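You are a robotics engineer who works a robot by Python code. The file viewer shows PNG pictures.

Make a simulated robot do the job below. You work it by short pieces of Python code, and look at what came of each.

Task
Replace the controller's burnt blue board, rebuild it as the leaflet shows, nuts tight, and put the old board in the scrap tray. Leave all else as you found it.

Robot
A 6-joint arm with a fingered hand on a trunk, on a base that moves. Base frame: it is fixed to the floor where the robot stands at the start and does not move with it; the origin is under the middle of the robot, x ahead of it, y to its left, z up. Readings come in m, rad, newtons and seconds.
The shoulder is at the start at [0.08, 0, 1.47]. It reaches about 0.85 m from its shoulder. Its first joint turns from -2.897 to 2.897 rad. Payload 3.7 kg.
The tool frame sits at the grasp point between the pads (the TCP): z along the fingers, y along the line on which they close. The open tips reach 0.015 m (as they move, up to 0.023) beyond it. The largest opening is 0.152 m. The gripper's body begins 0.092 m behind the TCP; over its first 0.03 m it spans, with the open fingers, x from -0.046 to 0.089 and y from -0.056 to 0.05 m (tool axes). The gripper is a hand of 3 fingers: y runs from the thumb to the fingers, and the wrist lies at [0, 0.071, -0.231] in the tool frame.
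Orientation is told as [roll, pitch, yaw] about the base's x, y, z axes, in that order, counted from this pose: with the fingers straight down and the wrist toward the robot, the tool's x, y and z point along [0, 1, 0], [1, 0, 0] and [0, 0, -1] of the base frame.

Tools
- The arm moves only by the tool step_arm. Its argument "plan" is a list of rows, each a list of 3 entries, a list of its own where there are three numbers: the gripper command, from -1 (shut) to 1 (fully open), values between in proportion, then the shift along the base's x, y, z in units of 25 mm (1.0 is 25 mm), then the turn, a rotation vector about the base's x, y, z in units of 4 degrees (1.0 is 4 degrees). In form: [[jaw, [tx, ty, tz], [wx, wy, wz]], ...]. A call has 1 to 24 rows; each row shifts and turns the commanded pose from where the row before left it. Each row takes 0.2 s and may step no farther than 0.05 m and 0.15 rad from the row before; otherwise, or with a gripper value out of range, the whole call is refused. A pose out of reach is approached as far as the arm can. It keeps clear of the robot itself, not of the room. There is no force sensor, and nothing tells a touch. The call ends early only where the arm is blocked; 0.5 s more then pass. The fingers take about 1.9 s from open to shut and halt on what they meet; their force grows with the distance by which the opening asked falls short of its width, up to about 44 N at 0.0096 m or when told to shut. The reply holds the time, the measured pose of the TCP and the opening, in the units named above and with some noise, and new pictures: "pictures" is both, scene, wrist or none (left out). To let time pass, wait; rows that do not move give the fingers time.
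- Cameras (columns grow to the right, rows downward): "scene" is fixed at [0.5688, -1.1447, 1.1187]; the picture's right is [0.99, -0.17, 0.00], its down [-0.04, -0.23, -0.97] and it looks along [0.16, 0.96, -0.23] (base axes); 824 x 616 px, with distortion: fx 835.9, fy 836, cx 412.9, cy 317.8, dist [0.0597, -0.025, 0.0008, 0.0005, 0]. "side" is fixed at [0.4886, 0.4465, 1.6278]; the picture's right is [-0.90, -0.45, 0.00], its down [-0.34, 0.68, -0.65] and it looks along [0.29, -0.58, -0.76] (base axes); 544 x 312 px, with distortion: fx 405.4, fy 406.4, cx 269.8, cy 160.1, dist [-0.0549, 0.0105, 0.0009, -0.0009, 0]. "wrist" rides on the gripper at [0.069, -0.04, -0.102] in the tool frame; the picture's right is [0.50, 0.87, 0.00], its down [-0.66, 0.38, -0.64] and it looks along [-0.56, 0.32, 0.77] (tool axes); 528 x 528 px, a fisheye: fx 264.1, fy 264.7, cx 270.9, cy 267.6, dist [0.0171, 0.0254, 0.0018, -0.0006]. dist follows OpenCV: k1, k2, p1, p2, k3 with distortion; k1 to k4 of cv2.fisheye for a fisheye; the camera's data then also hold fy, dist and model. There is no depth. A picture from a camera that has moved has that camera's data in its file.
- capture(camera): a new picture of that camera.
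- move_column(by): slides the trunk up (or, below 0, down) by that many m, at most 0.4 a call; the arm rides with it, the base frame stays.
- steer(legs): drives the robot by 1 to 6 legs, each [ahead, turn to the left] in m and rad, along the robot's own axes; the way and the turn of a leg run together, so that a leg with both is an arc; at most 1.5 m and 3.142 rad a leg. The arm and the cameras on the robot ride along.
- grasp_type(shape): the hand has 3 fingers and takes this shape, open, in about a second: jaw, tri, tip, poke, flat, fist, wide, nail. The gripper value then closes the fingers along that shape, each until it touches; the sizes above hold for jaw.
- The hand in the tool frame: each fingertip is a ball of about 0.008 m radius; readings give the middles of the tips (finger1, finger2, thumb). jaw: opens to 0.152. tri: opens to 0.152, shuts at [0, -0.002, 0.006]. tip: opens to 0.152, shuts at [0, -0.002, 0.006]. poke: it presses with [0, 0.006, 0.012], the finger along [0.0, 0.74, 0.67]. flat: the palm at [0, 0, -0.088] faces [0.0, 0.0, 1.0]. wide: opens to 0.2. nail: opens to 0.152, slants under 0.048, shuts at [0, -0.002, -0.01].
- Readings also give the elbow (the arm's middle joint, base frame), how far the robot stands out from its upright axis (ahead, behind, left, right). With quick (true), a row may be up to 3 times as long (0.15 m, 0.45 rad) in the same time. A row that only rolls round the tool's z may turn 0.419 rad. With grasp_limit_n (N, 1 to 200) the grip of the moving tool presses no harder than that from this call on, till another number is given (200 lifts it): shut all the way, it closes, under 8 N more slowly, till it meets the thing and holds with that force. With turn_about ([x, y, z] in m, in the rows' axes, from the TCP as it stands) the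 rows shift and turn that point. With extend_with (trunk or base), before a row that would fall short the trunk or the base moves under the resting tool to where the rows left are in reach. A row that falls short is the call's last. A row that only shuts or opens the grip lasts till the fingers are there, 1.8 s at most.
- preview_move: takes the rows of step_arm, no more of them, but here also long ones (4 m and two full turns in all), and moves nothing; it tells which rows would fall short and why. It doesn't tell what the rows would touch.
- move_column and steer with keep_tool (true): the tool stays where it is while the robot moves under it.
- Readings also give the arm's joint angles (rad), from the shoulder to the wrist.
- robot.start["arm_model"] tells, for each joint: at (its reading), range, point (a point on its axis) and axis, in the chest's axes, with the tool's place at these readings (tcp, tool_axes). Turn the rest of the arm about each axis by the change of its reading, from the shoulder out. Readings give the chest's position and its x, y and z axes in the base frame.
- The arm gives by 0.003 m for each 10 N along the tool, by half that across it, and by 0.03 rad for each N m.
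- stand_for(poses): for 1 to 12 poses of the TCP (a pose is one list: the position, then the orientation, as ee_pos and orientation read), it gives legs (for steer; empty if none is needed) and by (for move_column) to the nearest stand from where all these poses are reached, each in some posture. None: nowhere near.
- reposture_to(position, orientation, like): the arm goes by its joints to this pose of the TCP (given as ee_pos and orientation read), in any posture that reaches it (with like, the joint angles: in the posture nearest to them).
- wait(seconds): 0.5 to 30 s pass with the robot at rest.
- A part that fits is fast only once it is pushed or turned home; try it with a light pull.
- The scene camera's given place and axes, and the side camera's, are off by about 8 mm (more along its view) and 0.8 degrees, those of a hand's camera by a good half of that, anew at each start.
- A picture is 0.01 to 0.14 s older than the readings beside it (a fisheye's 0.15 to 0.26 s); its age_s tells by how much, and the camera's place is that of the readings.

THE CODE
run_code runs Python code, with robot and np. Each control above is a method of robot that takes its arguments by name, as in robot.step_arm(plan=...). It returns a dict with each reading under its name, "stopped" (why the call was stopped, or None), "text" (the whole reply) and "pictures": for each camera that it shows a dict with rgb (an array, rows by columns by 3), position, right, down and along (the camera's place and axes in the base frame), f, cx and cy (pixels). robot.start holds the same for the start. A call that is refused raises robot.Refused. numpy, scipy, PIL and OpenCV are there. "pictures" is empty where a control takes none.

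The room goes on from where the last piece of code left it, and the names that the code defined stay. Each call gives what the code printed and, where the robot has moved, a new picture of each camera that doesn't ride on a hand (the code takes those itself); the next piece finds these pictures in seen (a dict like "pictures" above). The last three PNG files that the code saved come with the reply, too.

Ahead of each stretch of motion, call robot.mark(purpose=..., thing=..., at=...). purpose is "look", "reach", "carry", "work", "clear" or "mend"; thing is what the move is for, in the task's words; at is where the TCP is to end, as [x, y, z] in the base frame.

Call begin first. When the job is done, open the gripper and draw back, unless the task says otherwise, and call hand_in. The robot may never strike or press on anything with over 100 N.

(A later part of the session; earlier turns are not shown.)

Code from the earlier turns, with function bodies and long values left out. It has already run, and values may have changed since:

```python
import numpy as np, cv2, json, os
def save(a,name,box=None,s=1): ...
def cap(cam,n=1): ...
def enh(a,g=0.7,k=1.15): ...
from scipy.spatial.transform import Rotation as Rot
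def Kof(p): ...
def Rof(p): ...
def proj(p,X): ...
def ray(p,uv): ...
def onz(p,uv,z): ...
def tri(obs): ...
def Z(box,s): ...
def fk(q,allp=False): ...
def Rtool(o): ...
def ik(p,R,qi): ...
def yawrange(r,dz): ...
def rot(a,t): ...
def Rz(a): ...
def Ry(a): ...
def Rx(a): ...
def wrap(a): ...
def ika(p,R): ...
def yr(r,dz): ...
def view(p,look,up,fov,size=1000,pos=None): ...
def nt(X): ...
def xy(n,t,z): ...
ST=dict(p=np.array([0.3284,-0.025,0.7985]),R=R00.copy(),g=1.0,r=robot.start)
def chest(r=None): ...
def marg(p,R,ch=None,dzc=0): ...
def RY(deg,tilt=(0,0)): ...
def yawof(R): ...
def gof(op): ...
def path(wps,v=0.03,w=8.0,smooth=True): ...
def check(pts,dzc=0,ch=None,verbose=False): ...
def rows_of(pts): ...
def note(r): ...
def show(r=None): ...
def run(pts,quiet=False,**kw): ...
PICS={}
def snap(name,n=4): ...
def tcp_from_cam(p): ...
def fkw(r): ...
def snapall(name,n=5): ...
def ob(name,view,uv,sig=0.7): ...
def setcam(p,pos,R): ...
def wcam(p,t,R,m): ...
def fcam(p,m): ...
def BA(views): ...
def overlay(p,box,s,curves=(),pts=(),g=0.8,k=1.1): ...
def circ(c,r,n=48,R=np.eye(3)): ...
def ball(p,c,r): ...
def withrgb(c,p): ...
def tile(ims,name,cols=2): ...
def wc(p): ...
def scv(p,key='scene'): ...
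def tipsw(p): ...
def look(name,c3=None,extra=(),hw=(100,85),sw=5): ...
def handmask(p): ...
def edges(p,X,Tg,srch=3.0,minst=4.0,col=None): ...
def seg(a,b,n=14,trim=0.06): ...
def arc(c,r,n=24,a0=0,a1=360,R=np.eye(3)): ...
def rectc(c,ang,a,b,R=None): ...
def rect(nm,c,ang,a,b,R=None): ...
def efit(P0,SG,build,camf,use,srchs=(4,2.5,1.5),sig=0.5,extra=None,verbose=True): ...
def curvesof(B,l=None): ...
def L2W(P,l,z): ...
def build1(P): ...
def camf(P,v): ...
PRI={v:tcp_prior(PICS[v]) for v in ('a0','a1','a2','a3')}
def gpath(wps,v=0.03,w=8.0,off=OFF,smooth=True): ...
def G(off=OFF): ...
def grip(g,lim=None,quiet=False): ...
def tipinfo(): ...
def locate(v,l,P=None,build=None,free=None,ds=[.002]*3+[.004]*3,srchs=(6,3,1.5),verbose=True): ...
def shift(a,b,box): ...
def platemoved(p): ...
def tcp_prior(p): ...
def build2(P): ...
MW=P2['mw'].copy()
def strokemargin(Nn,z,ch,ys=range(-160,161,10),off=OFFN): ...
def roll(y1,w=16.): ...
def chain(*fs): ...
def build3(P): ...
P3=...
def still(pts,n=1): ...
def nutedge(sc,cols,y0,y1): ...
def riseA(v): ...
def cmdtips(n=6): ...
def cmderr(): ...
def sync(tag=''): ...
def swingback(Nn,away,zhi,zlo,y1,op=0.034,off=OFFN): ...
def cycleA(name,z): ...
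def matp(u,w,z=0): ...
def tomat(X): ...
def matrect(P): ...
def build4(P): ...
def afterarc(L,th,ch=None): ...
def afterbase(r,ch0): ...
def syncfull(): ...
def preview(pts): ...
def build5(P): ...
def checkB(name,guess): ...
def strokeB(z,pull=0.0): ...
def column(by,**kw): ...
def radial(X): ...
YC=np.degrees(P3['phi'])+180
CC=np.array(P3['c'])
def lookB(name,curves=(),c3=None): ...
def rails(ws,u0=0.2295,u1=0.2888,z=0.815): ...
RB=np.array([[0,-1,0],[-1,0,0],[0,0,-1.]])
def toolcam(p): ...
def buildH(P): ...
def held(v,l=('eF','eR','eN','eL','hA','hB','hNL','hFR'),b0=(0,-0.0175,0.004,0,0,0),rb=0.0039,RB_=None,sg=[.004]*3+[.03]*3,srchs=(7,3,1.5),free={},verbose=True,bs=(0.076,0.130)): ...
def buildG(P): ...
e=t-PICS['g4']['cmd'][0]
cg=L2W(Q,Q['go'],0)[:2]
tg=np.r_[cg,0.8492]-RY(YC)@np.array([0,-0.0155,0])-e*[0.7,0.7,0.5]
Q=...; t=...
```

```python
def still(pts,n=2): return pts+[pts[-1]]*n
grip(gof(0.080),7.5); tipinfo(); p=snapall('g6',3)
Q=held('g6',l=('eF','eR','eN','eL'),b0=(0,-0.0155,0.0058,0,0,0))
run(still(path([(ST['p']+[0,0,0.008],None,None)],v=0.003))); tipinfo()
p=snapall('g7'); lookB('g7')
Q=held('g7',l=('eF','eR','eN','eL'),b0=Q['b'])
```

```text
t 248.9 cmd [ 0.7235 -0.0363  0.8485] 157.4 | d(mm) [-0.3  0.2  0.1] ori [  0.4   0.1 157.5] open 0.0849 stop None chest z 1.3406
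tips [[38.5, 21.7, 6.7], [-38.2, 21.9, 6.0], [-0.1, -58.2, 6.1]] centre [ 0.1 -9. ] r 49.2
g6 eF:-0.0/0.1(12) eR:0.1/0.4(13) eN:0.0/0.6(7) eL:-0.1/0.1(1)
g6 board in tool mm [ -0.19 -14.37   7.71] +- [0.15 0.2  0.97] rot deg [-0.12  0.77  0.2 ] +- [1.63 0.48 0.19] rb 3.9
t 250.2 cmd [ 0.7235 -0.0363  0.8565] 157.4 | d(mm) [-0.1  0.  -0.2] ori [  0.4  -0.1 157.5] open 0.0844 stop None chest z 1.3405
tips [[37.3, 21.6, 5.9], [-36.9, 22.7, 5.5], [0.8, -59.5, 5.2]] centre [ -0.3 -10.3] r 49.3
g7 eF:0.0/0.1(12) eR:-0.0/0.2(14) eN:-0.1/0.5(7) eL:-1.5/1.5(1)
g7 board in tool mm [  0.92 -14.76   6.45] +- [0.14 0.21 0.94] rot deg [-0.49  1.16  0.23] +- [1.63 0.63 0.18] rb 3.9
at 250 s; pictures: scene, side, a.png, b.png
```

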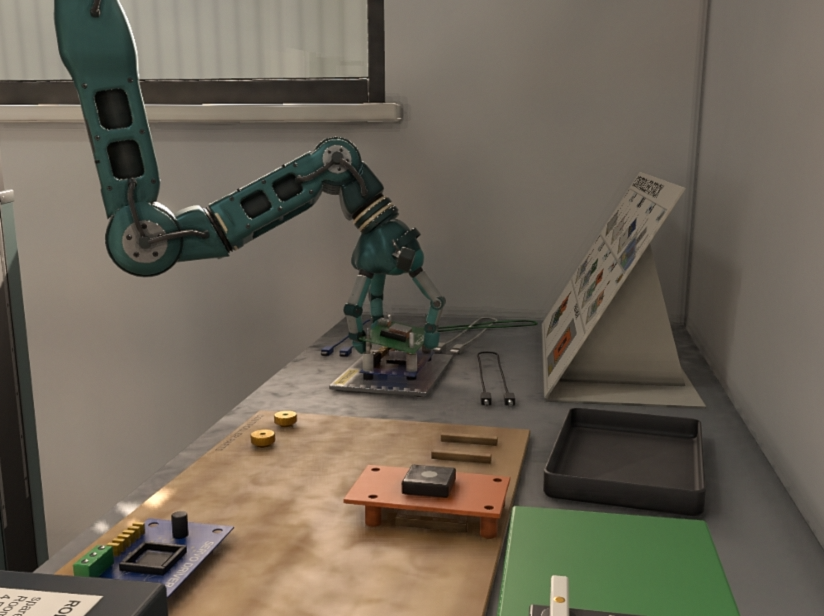

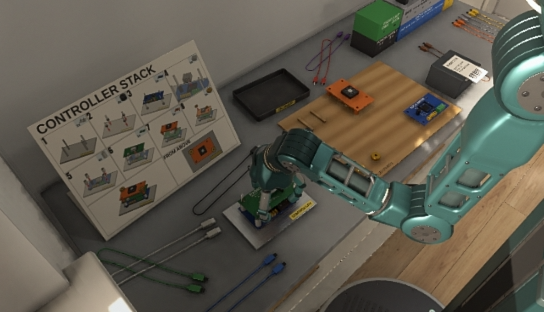

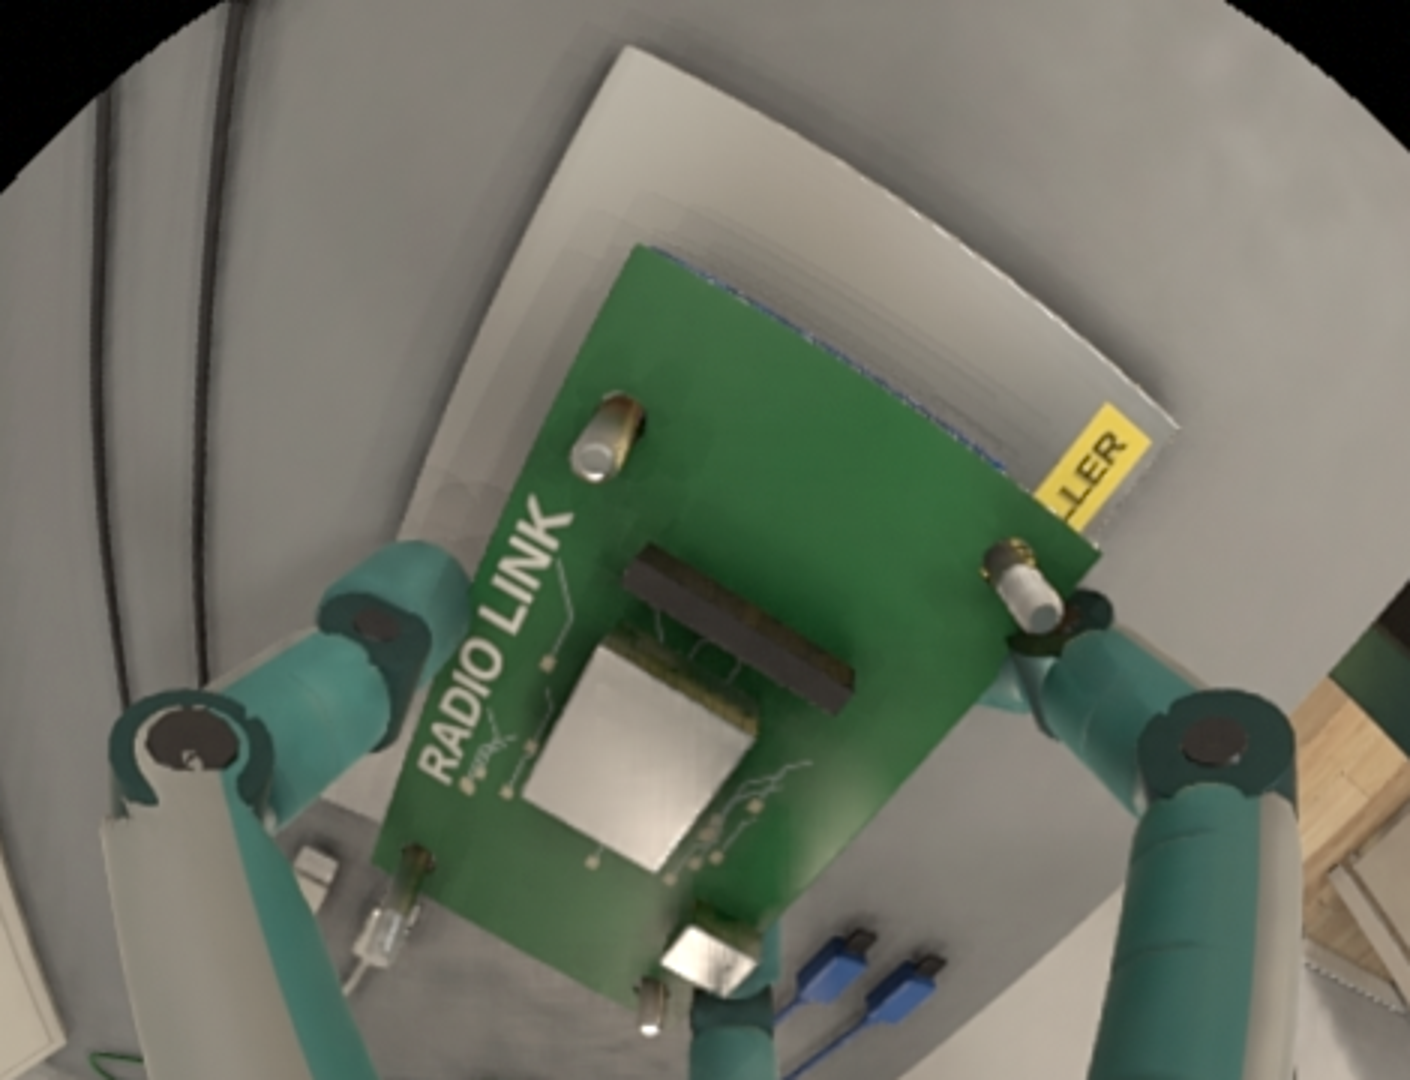

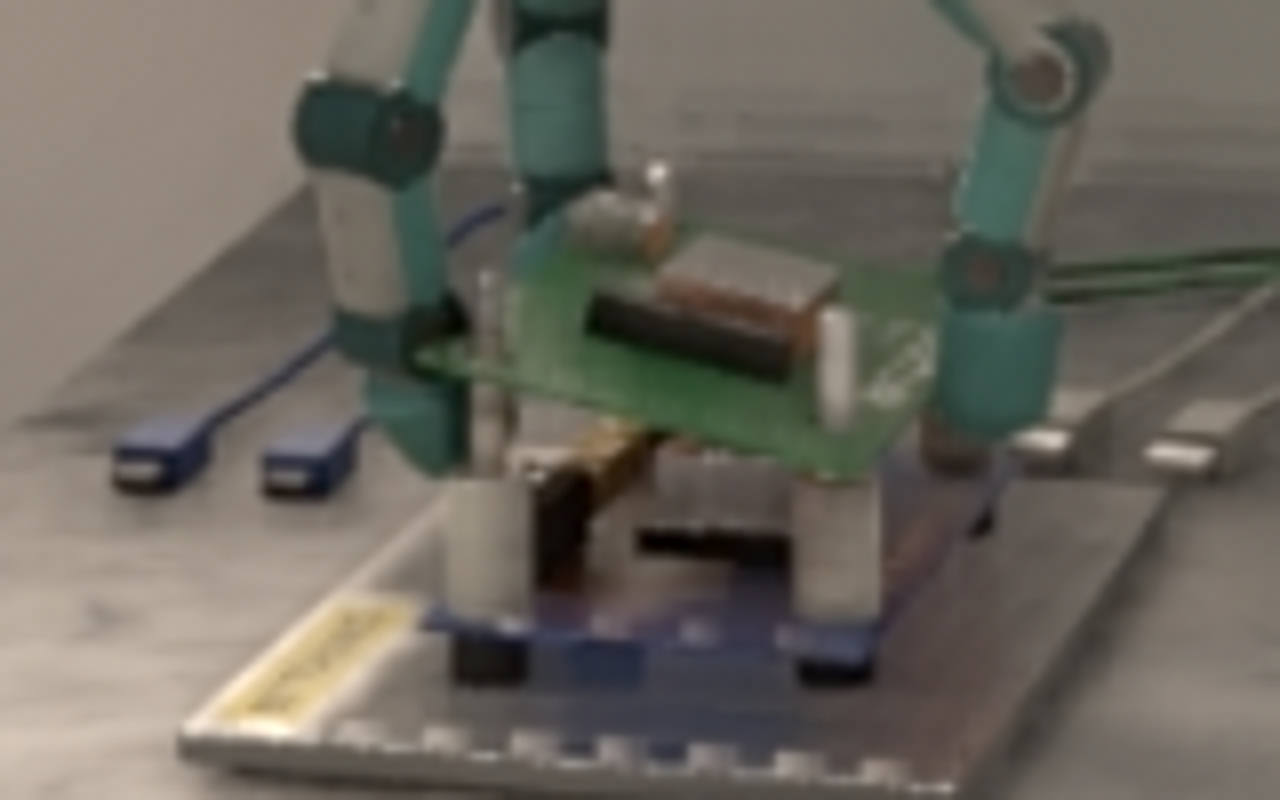

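```python
p0=ST['p'].copy()
run(path([(p0+[0,0,-0.0068],None,None)],v=0.004),quiet=True)
grip(gof(0.120)); run(still([(ST['p'],ST['yaw'],ST['g'])],1),quiet=True); sync()
p=snapall('g8'); Q=held('g8',l=('eF','eR','eN'),b0=(0,-0.0155,0.007,0,0,0),sg=[.003]*3+[.003,.003,.02])
print('palm shift px vs g2',shift(PICS['g2']['scene'],p['scene'],(345,205,428,272)))
Q,t,R=locate('g8',['pF','pR','lR','lFr','lNr','gF','gR','gN'],P3,buildG,dict(go=0.001,gphi=0.01,zg=0.0005),ds=[.002]*3+[.002,.002,.004])
lookB('g8')
```

```text
t 252.2 cmd [ 0.7235 -0.0363  0.8497] 157.4 | d(mm) [ 0.1 -1.1  1.2] ori [  0.2  -0.2 157.5] open 0.1199 stop None chest z 1.3402
g8 eF:-0.0/0.1(17) eR:-0.0/0.1(13) eN:-0.1/0.8(5)
g8 board in tool mm [  0.59 -14.74   6.78] +- [0.11 0.12 0.61] rot deg [-0.    0.02  0.15] +- [0.17 0.17 0.18] rb 3.9
palm shift px vs g2 [1.3  1.14]
g8 pF:0.1/0.1(13) pR:-0.1/0.1(14) lR:0.2/0.2(7) lFr:0.2/0.2(5) lNr:0.3/0.3(5) gF:-0.1/0.1(17) gR:0.0/0.2(13) gN:-0.4/1.1(7)
g8 true-cmd mm [-0.4  -0.03  1.57] +- [0.19 0.16 0.34] rot deg [-0.12  0.16 -0.  ]
   go [-0.34 -0.48] [0.21 0.2 ]
   gphi -2.14 [3.51]
   zg 843.63 [0.43]
at 253 s; pictures: scene, side, a.png, b.png
```

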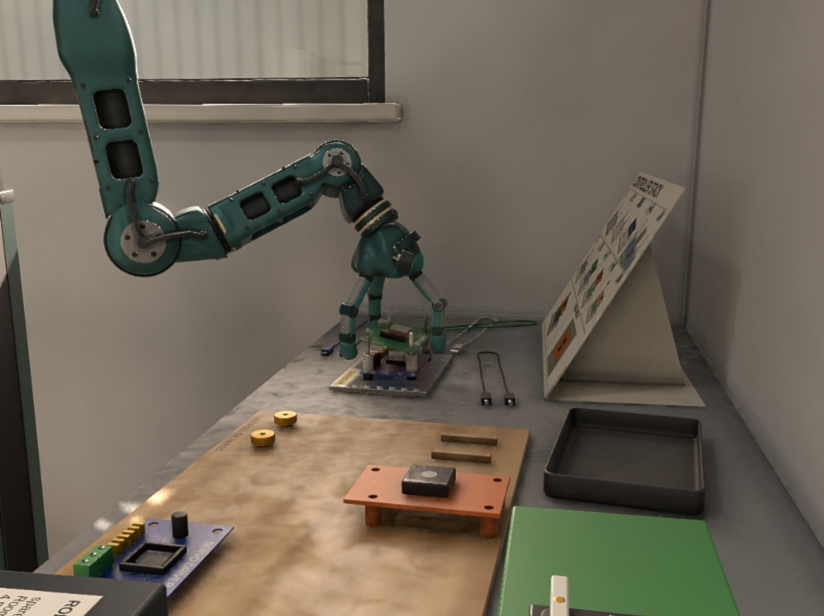

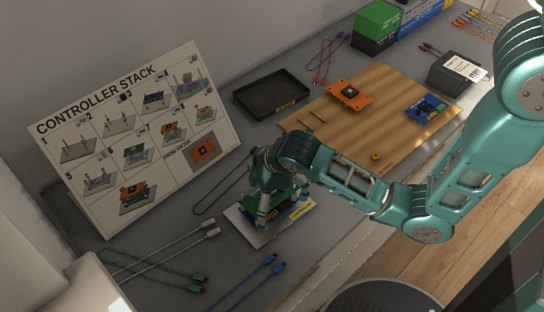

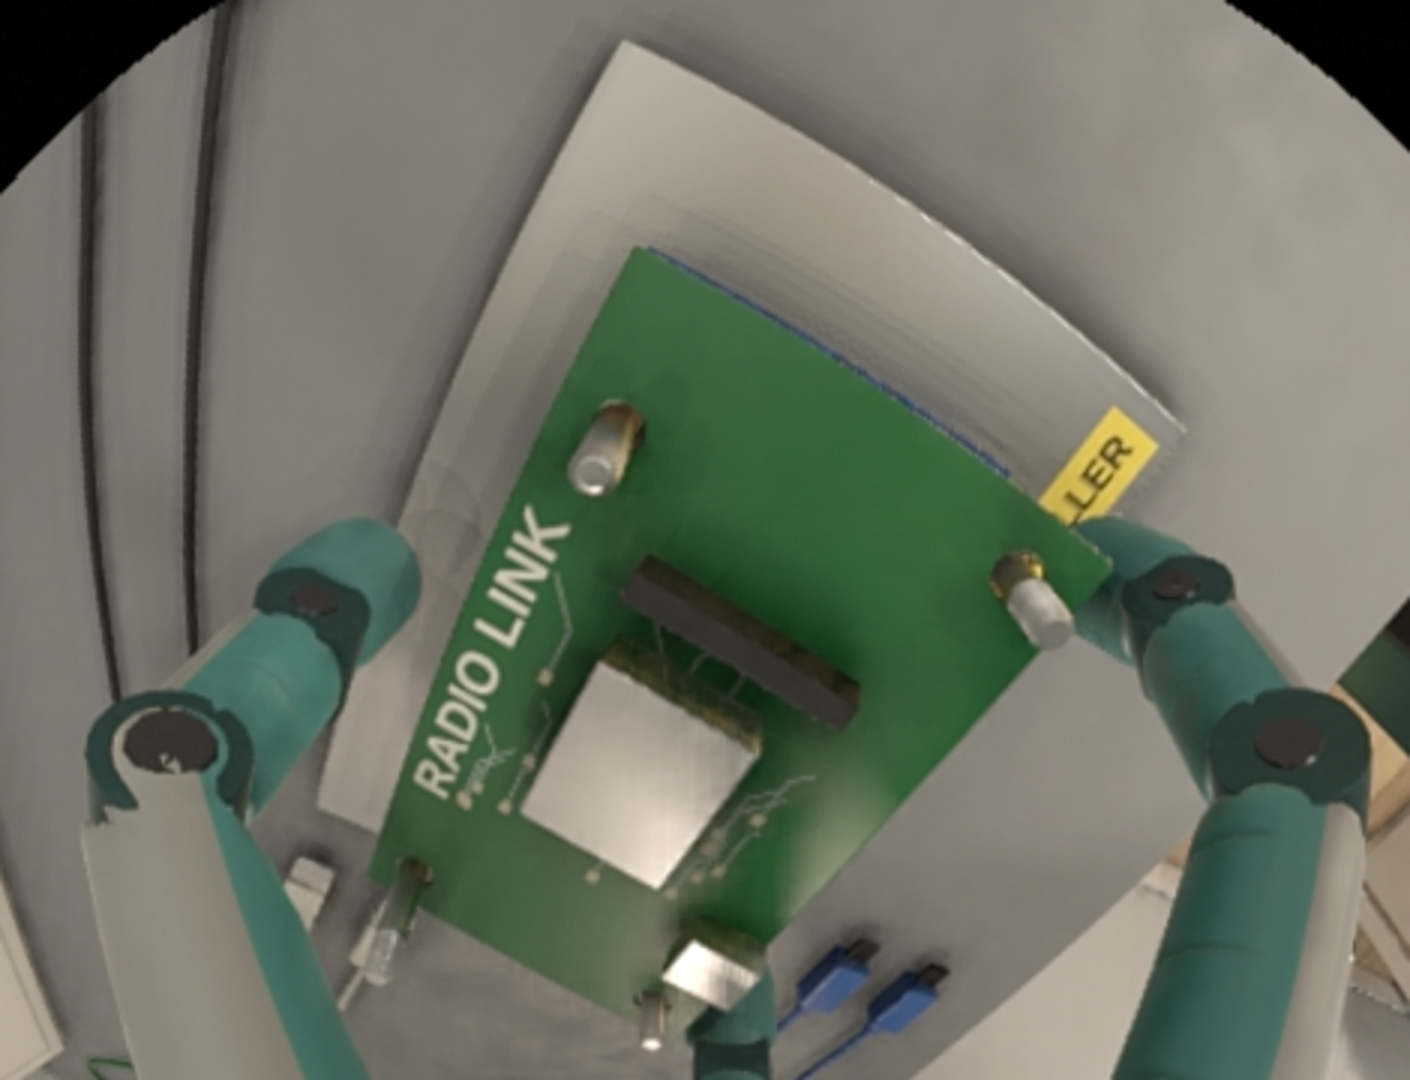

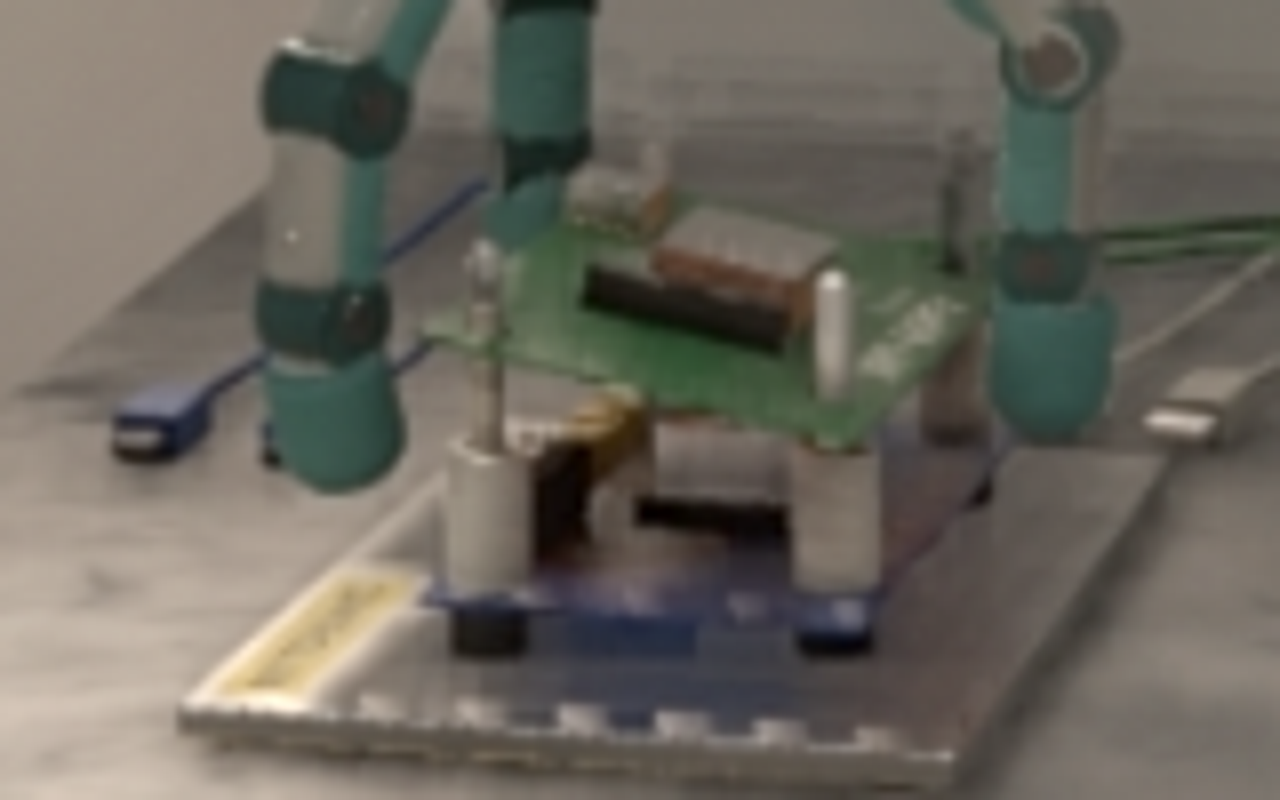

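```python
robot.mark(purpose='mend',thing='green board wedged on its studs: press it level',at=[0.725,-0.037,0.870])
p0=ST['p'].copy(); far=-RY(YC)[:,1]
pts=chain(lambda:path([([*p0[:2],0.888],None,None)],v=0.015))
run(pts,quiet=True); grip(gof(0.076),4,quiet=True)
p=snapall('g9',2)
run(still(path([([*(p0+far*0.002)[:2],0.886],None,None),([*(p0+far*0.002)[:2],0.873],None,None)],v=0.003))); tipinfo()
p=snapall('g10'); lookB('g10',c3=np.r_[CC,0.85])
```

```text
t 257.3 cmd [ 0.7253 -0.0371  0.873 ] 157.4 | d(mm) [ 0.5 -0.1  0.7] ori [  0.2  -0.2 157.5] open 0.076 stop None chest z 1.3402
tips [[39.3, 22.4, 5.3], [-39.9, 23.1, 5.6], [-0.2, -45.4, 6.0]] centre [-0.5  0.2] r 45.6
at 257 s; pictures: scene, side, a.png, b.png
```

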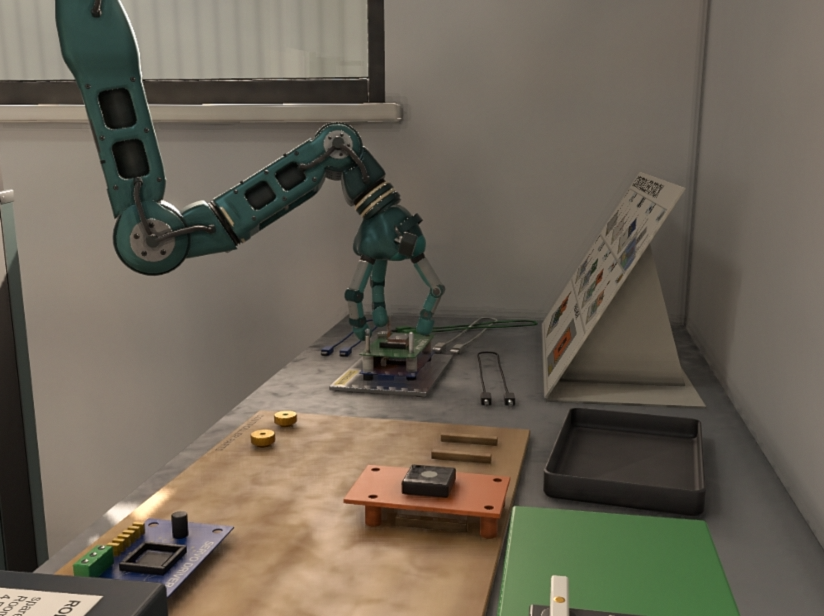

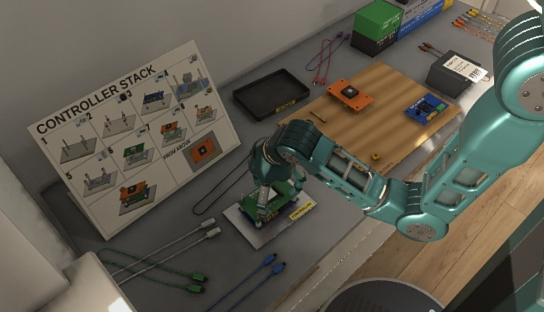

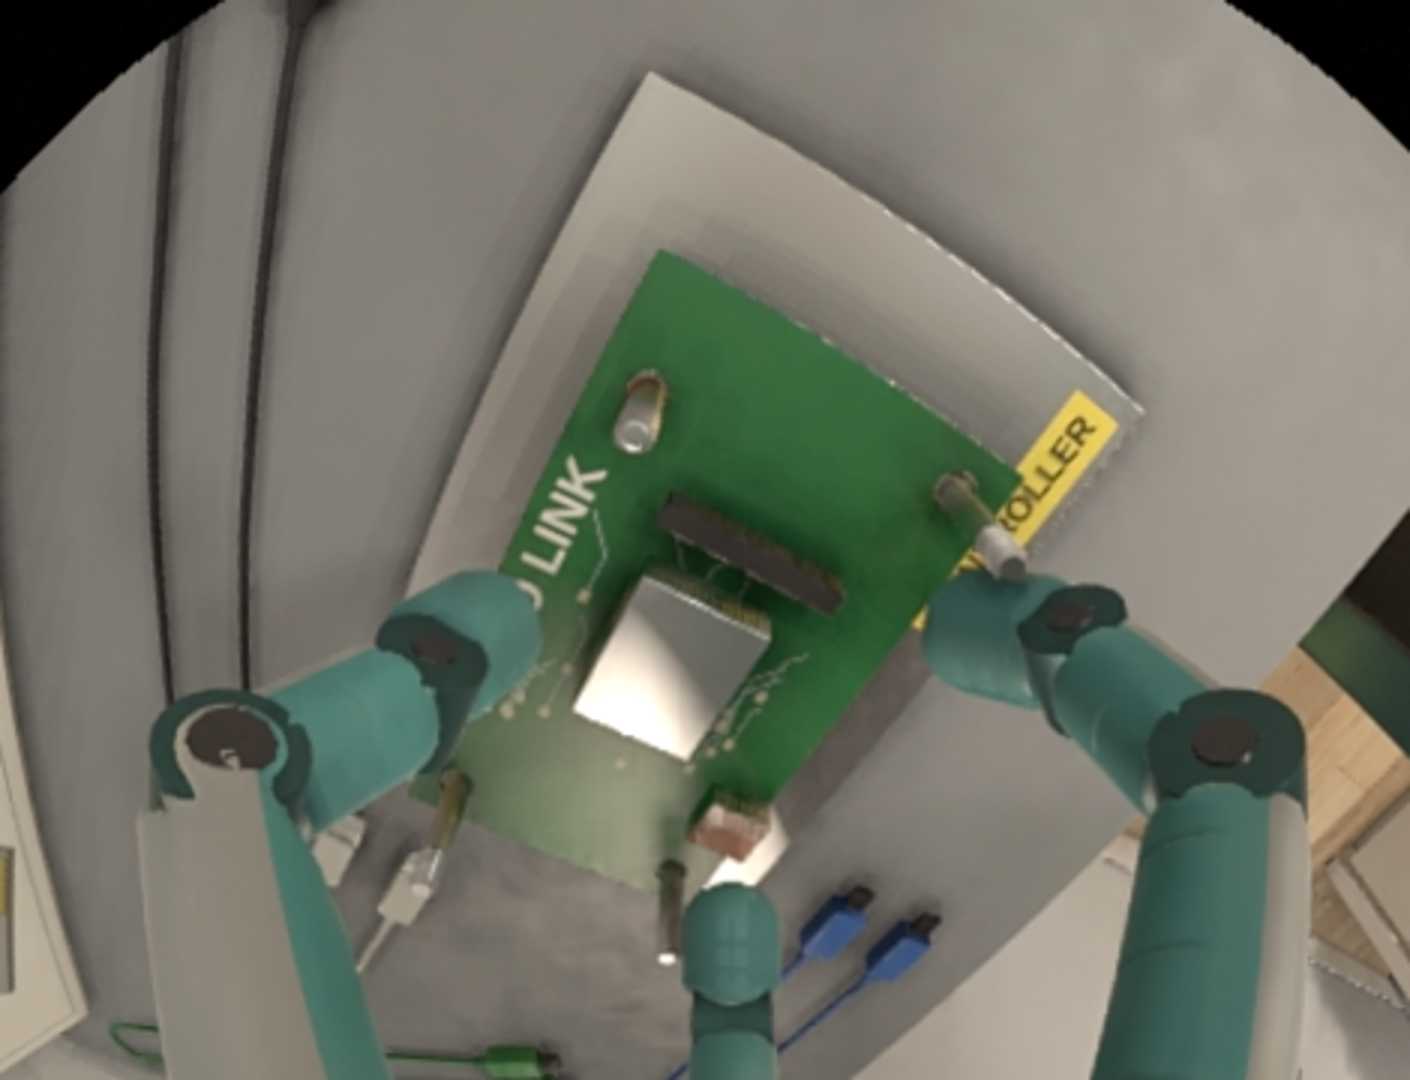

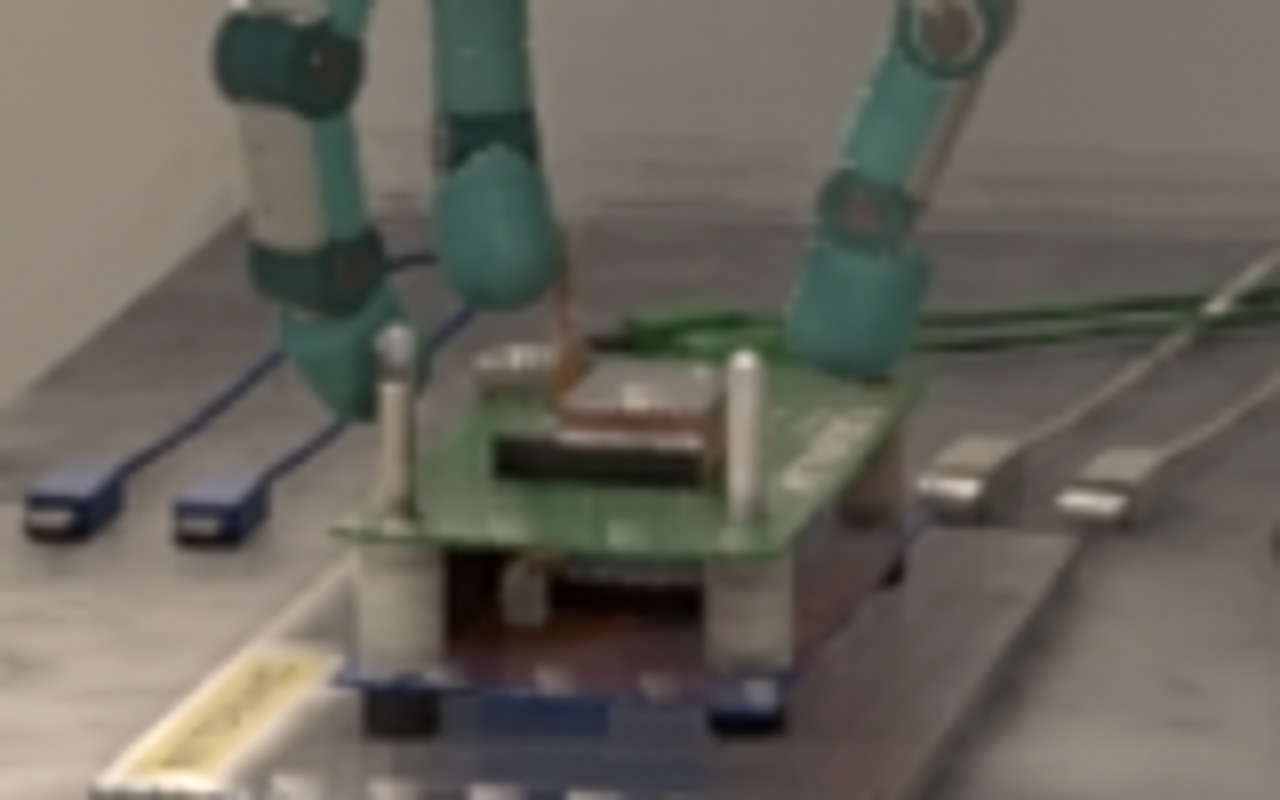

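```python
Q,t,R=locate('g10',['pF','pR','pN','lR','lFr','lNr','gF','gR','gN'],P3,buildG,dict(go=0.001,gphi=0.01,zg=0.0005),ds=[.002]*3+[.002,.002,.004])
locate('g4',['pF','pR','pN','lR','lN','gF','gR','gN'],P3,buildG,dict(go=0.001,gphi=0.01,zg=0.0005),ds=[.002]*3+[.002,.002,.004],verbose=False)
ims=[]
for v in ('g10','g4'):
    p=PICS[v]; t,R=p['pose']; s=scv(p)
    for k in (0,1,2):
        f=np.array(p['r']['fingertips'][k]); c=t+R@f; u=proj(s,c)[0].astype(int)
        lv=[(np.array([t+R@[f[0],f[1]-0.014,z],t+R@[f[0],f[1]+0.014,z]]),(255,255,0)) for z in (0,0.010,0.016)]
        ims.append(overlay(s,(u[0]-15,u[1]-18,u[0]+15,u[1]+14),17,[ball(s,c,0.008)]+lv))
tile(ims,'a.png',3)
```

```text
g10 pF:-0.0/0.0(14) pR:-0.1/0.1(14) pN:-0.6/0.6(15) lR:0.3/0.3(7) lFr:-0.1/0.1(5) lNr:0.6/0.6(5) gF:0.0/0.0(10) gR:-0.1/0.3(14) gN:0.0/0.1(16)
g10 true-cmd mm [ 0.06 -0.21  2.34] +- [0.21 0.21 0.32] rot deg [-0.11  0.15  0.08]
   go [0.44 0.06] [0.22 0.23]
   gphi -0.25 [3.93]
   zg 843.89 [0.37]
g4 true-cmd mm [-0.36 -0.44  0.18] +- [0.26 0.25 0.33] rot deg [-0.11  0.06  0.08]
   go [0.5 0.1] [0.21 0.25]
   gphi -1.78 [3.66]
   zg 843.81 [0.39]
at 257 s; pictures: a.png
```

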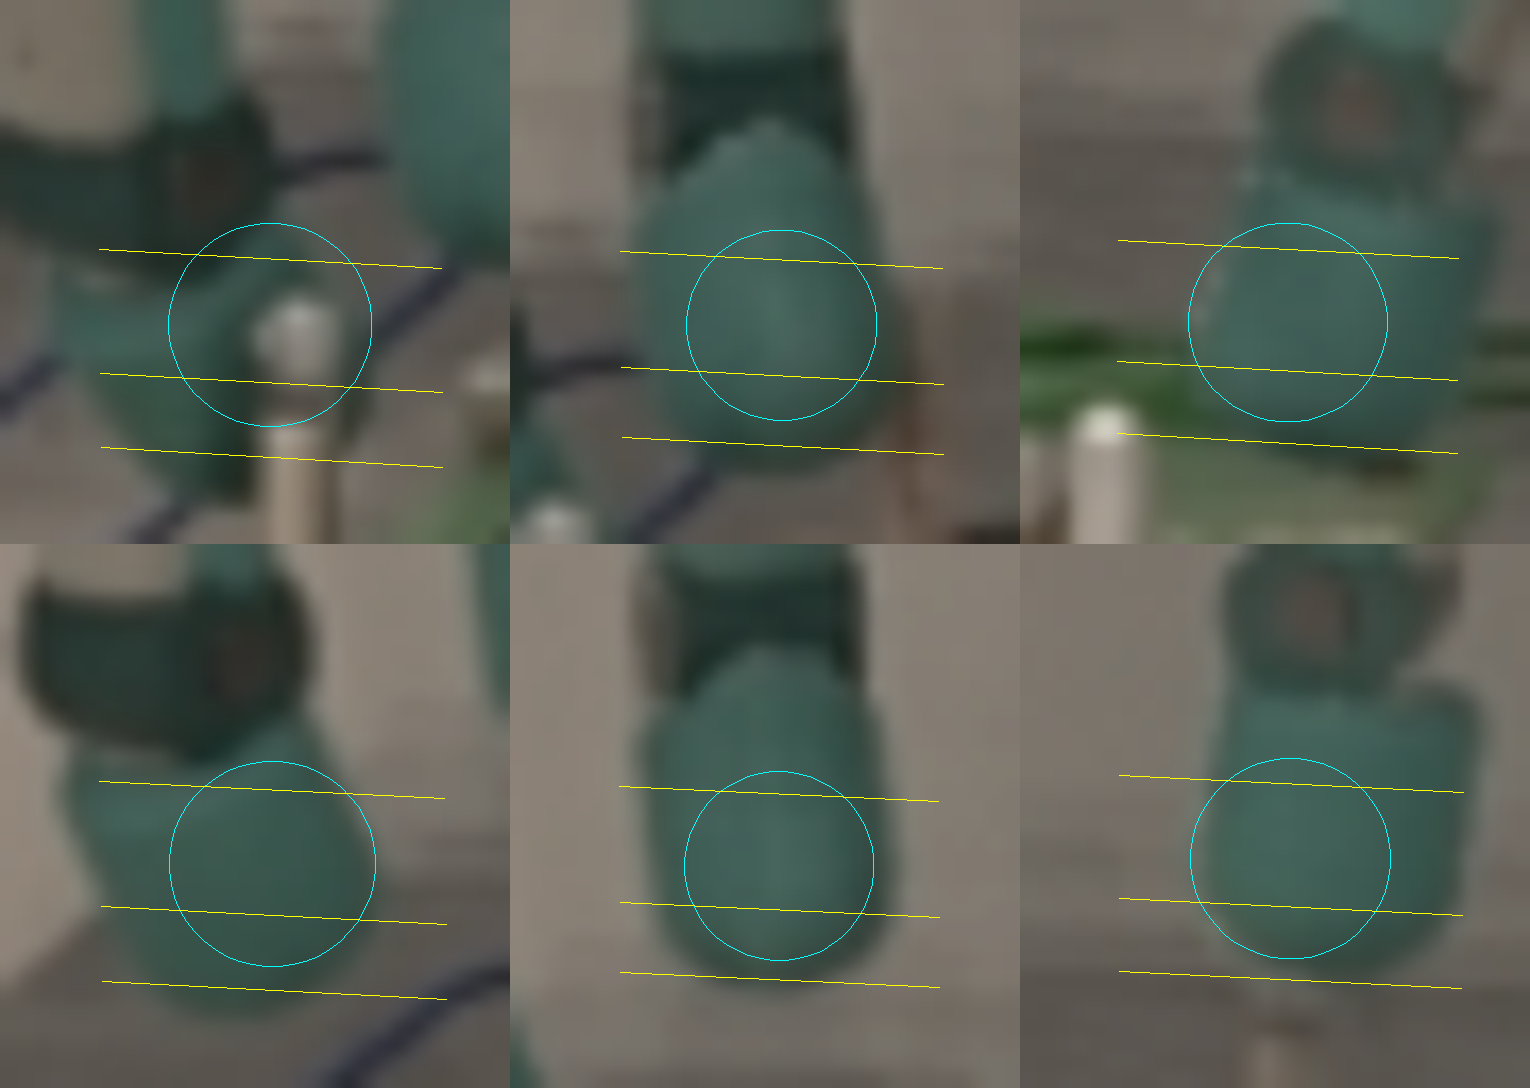

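```python
ST['tilt']=0.0
def RT(y,tl): return RY(y)@Rx(-np.radians(tl))
def RYc(): return RT(ST['yaw'],ST['tilt'])
def mv(wps,v=0.03,w=8.0,off=np.zeros(3),smooth=True):
    "waypoints (pos of the tool point 'off', yaw, grip, tilt); None keeps. Returns rows of (tcp,yaw,grip,tilt)"
    P=[np.r_[ST['p']+RYc()@off,ST['yaw'],ST['g'],ST['tilt']]]
    for wp in wps:
        wp=list(wp)+[None]*(4-len(wp)); P.append(np.r_[P[-1][:3] if wp[0] is None else wp[0],[P[-1][3+i] if wp[1+i] is None else wp[1+i] for i in range(3)]])
    P=np.array(P); d=np.diff(P,axis=0)
    c=np.maximum(np.maximum(np.linalg.norm(d[:,:3],axis=1)/v,np.hypot(d[:,3],d[:,5])/w),1e-6); s=np.r_[0,np.cumsum(c)]
    n=max(int(np.ceil(s[-1]-1e-6)),1)
    if smooth and n>=3: k=np.ones(n+1); k[0]=0.55; k[-1]=0.45; u=np.cumsum(k)/k.sum()*s[-1]
    else: u=np.arange(1,n+1)/n*s[-1]
    Q=np.stack([np.interp(u,s,P[:,i]) for i in range(6)],1)
    return [(q[:3]-RT(q[3],q[5])@off,q[3],q[4],q[5]) for q in Q]
def t4(x): return x if len(x)==4 else (*x,ST['tilt'])
def rows_of(pts):
    rows=[]; p0,R0=ST['p'],RYc()
    for x in pts:
        p,y,g,tl=t4(x); R=RT(y,tl)
        rows.append([float(g),[float(a) for a in (p-p0)/0.025],[float(a) for a in np.degrees(Rot.from_matrix(R@R0.T).as_rotvec())/4]]); p0,R0=p,R
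    return rows
def setst(x): p,y,g,tl=t4(x); ST['p'],ST['yaw'],ST['g'],ST['tilt']=np.array(p),float(y),float(g),float(tl)
def run(pts,quiet=False,**kw):
    n=len(pts); k=int(np.ceil(n/24)); m=int(np.ceil(n/k))
    for i in range(0,n,m):
        ch=pts[i:i+m]; r=robot.step_arm(plan=rows_of(ch),**kw); setst(ch[-1]); note(r)
        if r['stopped']: print('STOPPED',r['text']); raise RuntimeError('stopped')
    if not quiet: show()
    return r
def chain(*fs):
    sv=(ST['p'],ST['yaw'],ST['g'],ST['tilt']); out=[]
    try:
        for f in fs: s=[t4(x) for x in f()]; out+=s; setst(s[-1])
    finally: setst(sv)
    return out
def check(pts,dzc=0,ch=None,verbose=False):
    ms=[marg(t4(x)[0],RT(t4(x)[1],t4(x)[3]),ch,dzc) for x in pts]
    if verbose:
        for x,(q,m) in zip(pts,ms): print(x[0],round(x[1]),q,round(m,3))
    return round(min(m for q,m in ms),3)
def cmderr():
    ct=cmdtips(); f=np.array(ST['r']['fingertips']); return (ct-(ST['p']+f@RYc().T)).mean(0)
def snap(name,n=4):
    p=cap('wrist',n); p['cmd']=(ST['p'].copy(),ST['yaw'],ST['g'],ST['tilt']); p['r']={k:v for k,v in ST['r'].items() if k not in('pictures',)}; PICS[name]=p; return p
def Rcmd(p): c=p['cmd']; return RT(c[1],c[3] if len(c)>3 else 0)
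def tcp_prior(p):
    t,R=tcp_from_cam(p); r=p['r']; c=p['cmd']; m=(t+np.array(r['ee_pos']))/2
    w=0.4 if np.linalg.norm(m-c[0])<0.003 else 0.0
    return w*c[0]+(1-w)*m, Rot.from_matrix([R,Rtool(r['orientation']),Rcmd(p)]).mean().as_matrix()
def locate(v,l,P=None,build=None,free=None,ds=[.002]*3+[.003]*3,srchs=(6,3,1.5),verbose=True):
    P=dict(P or P3); PRI[v]=tcp_prior(PICS[v]); P['d_'+v]=np.zeros(6); P['mw']=MW; SG={'d_'+v:ds}; SG.update(free or {})
    Q,S=efit(P,SG,build or buildG,camf,{v:l},srchs=srchs,verbose=verbose); d=Q['d_'+v]
    t=PRI[v][0]+d[:3]; R=Rot.from_rotvec(d[3:]).as_matrix()@PRI[v][1]; c=PICS[v]['cmd']
    print(v,'true-cmd mm',np.round((t-c[0])*1000,2),'+-',np.round(S['d_'+v][:3]*1000,2),'rot deg',np.round(np.degrees(Rot.from_matrix(R@Rcmd(PICS[v]).T).as_rotvec()),2))
    for k in (free or {}): print('  ',k,np.round(Q[k]*1000,2),np.round(S[k]*1000,2))
    PICS[v]['pose']=(t,R); return Q,t,R
def edgelevels(b):
    R=Rot.from_rotvec(b[3:]).as_matrix()@RB
    print('top edge in tool (mm): thumb',np.round((b[:3]+R@[0.038,0,0])*1000,1),'f1',np.round((b[:3]+R@[-0.038,-0.048,0])*1000,1),'f2',np.round((b[:3]+R@[-0.038,0.048,0])*1000,1))
TL=2.6; BOFF=np.array([0,-0.0155,0.0069])
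cg=L2W(P3,[0.0004,0],0.8438)
robot.mark(purpose='reach',thing='green board',at=[*tg[:2],0.851])
pts=mv([(None,None,gof(0.12))]); grip(gof(0.12),quiet=True)
run(still(mv([(cg+[0,0,0.012],None,None,TL),(cg+[0,0,-0.0013],None,None,TL)],v=0.006,off=BOFF),3)); sync()
p=snapall('g11'); Q=held('g11',l=('eF','eR','eN'),b0=(*BOFF,np.radians(TL),0,0),sg=[.003]*3+[.003,.003,.02]); edgelevels(Q['b'])
Q2,t,R=locate('g11',['pF','pR','lR','lFr','lNr','gF','gR','gN'],P3,buildG,dict(go=0.001,gphi=0.01,zg=0.0005))
lookB('g11')
```

```text
t 260.2 cmd [ 0.7234 -0.0366  0.8501] 157.4 | d(mm) [ 0.7 -0.5 -0.6] ori [  0.3  -2.8 157.4] open 0.1175 stop None chest z 1.3402
sync  [ 0.2 -0.1  0.9]
g11 eF:-0.0/0.1(16) eR:0.0/0.2(13) eN:-0.0/0.1(16)
g11 board in tool mm [ -0.02 -15.33   7.04] +- [0.12 0.11 0.31] rot deg [ 2.6  -0.01  0.08] +- [0.17 0.16 0.16] rb 3.9
top edge in tool (mm): thumb [  0.  -53.3   5.3] f1 [47.9 22.7  8.8] f2 [-48.1  22.6   8.8]
g11 pF:0.0/0.1(10) pR:-0.1/0.1(14) lR:0.3/0.3(7) lFr:0.1/0.1(5) lNr:0.3/0.3(5) gF:-0.0/0.1(16) gR:-0.0/0.2(13) gN:-0.1/0.2(16)
g11 true-cmd mm [ 0.09 -0.    0.3 ] +- [0.24 0.19 0.34] rot deg [-0.21  0.1  -0.04]
   go [ 0.58 -0.01] [0.25 0.21]
   gphi -2.13 [3.25]
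   zg 843.68 [0.34]
at 260 s; pictures: scene, side, a.png, b.png
```

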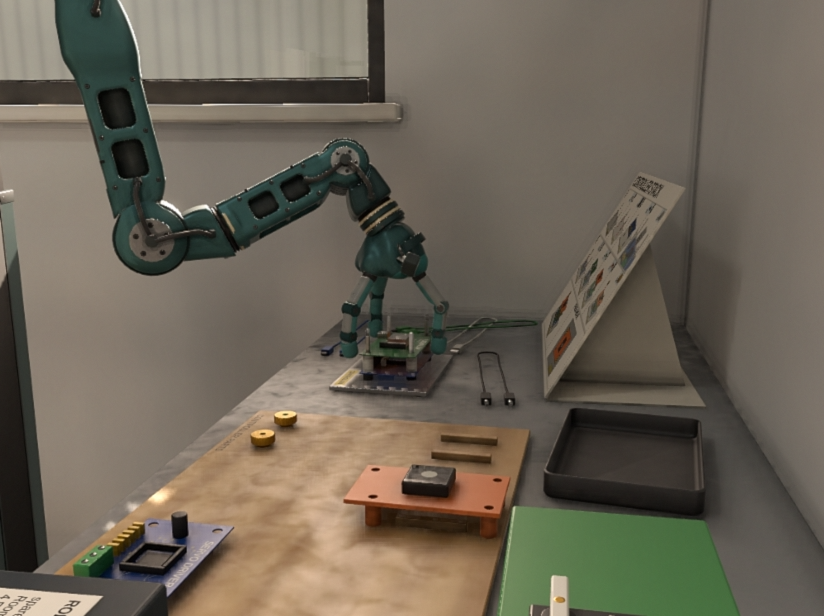

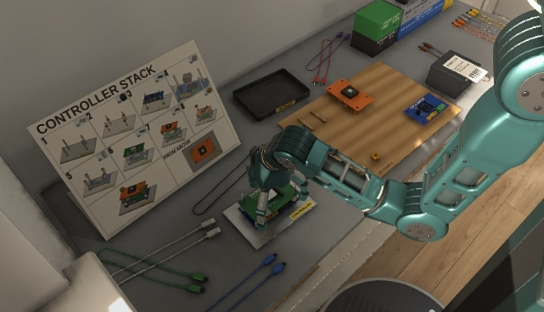

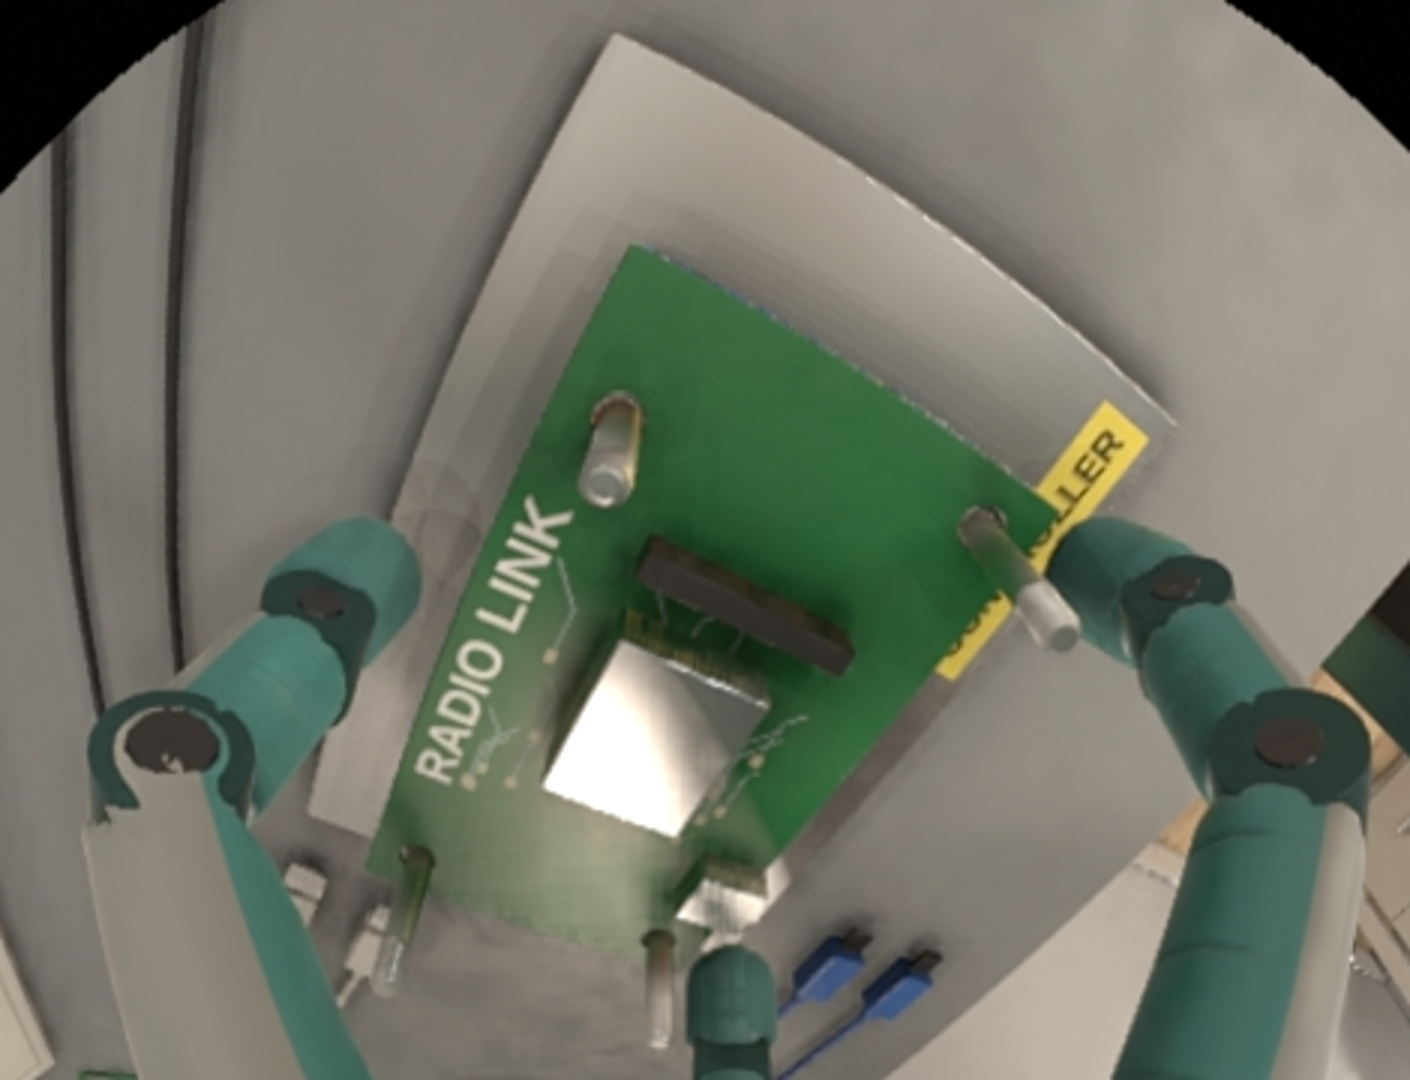

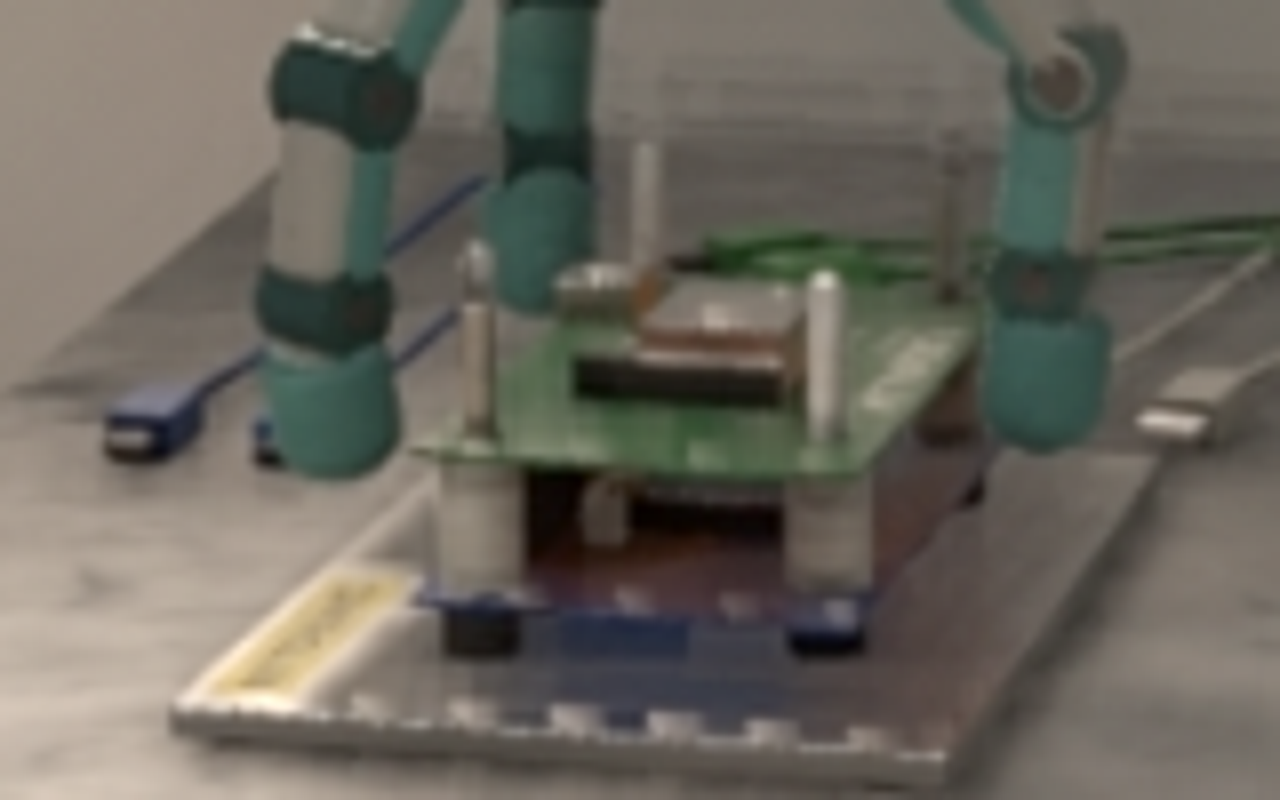

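```python
grip(gof(0.094),6); tipinfo(); p=snapall('g12',3)
Q=held('g12',l=('eF','eR','eN'),b0=Q['b'],sg=[.003]*3+[.06,.02,.02]); edgelevels(Q['b'])
if abs(np.degrees(Q['b'][3])-TL)<3 and ST['r']['fingertips'][0][0]>0.043:
    run(still(mv([(ST['p']+[0,0,0.009],)],v=0.003))); tipinfo()
    p=snapall('g13'); Q=held('g13',l=('eF','eR','eN'),b0=Q['b'],sg=[.003]*3+[.06,.02,.02]); edgelevels(Q['b']); lookB('g13')
else: lookB('g12')
```

```text
t 261.3 cmd [ 0.7236 -0.0367  0.851 ] 157.4 | d(mm) [-0.  -0.1 -1.7] ori [  0.3  -2.8 157.4] open 0.0958 stop None chest z 1.3402
tips [[46.0, 26.9, 5.8], [-47.7, 26.8, 7.5], [-0.1, -58.1, 6.1]] centre [-0.8 -2.7] r 55.4
g12 eF:0.0/0.0(11) eR:0.0/0.1(14) eN:0.0/0.1(14)
g12 board in tool mm [ -0.18 -15.58   6.84] +- [0.14 0.25 1.57] rot deg [ 2.51 -0.4   0.09] +- [2.7  0.62 0.18] rb 3.9
top edge in tool (mm): thumb [ -0.1 -53.5   5.2] f1 [47.7 22.4  8.8] f2 [-48.2  22.3   8.2]
t 263.0 cmd [ 0.7236 -0.0367  0.86  ] 157.4 | d(mm) [ 0.9 -0.1 -0.7] ori [  0.3  -2.8 157.6] open 0.0935 stop None chest z 1.3402
tips [[45.5, 26.1, 5.0], [-47.4, 27.3, 6.0], [0.3, -55.9, 6.6]] centre [-1.3 -1.6] r 54.4
g13 eF:-0.0/0.2(10) eR:0.0/0.2(13) eN:0.0/0.1(11)
g13 board in tool mm [  0.81 -14.67   5.78] +- [0.14 0.29 1.66] rot deg [ 1.57 -0.78  0.56] +- [2.84 0.84 0.28] rb 3.9
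top edge in tool (mm): thumb [  1.2 -52.7   4.7] f1 [48.4 23.8  7.5] f2 [-47.6  22.8   6.2]
at 263 s; pictures: scene, side, a.png, b.png
```

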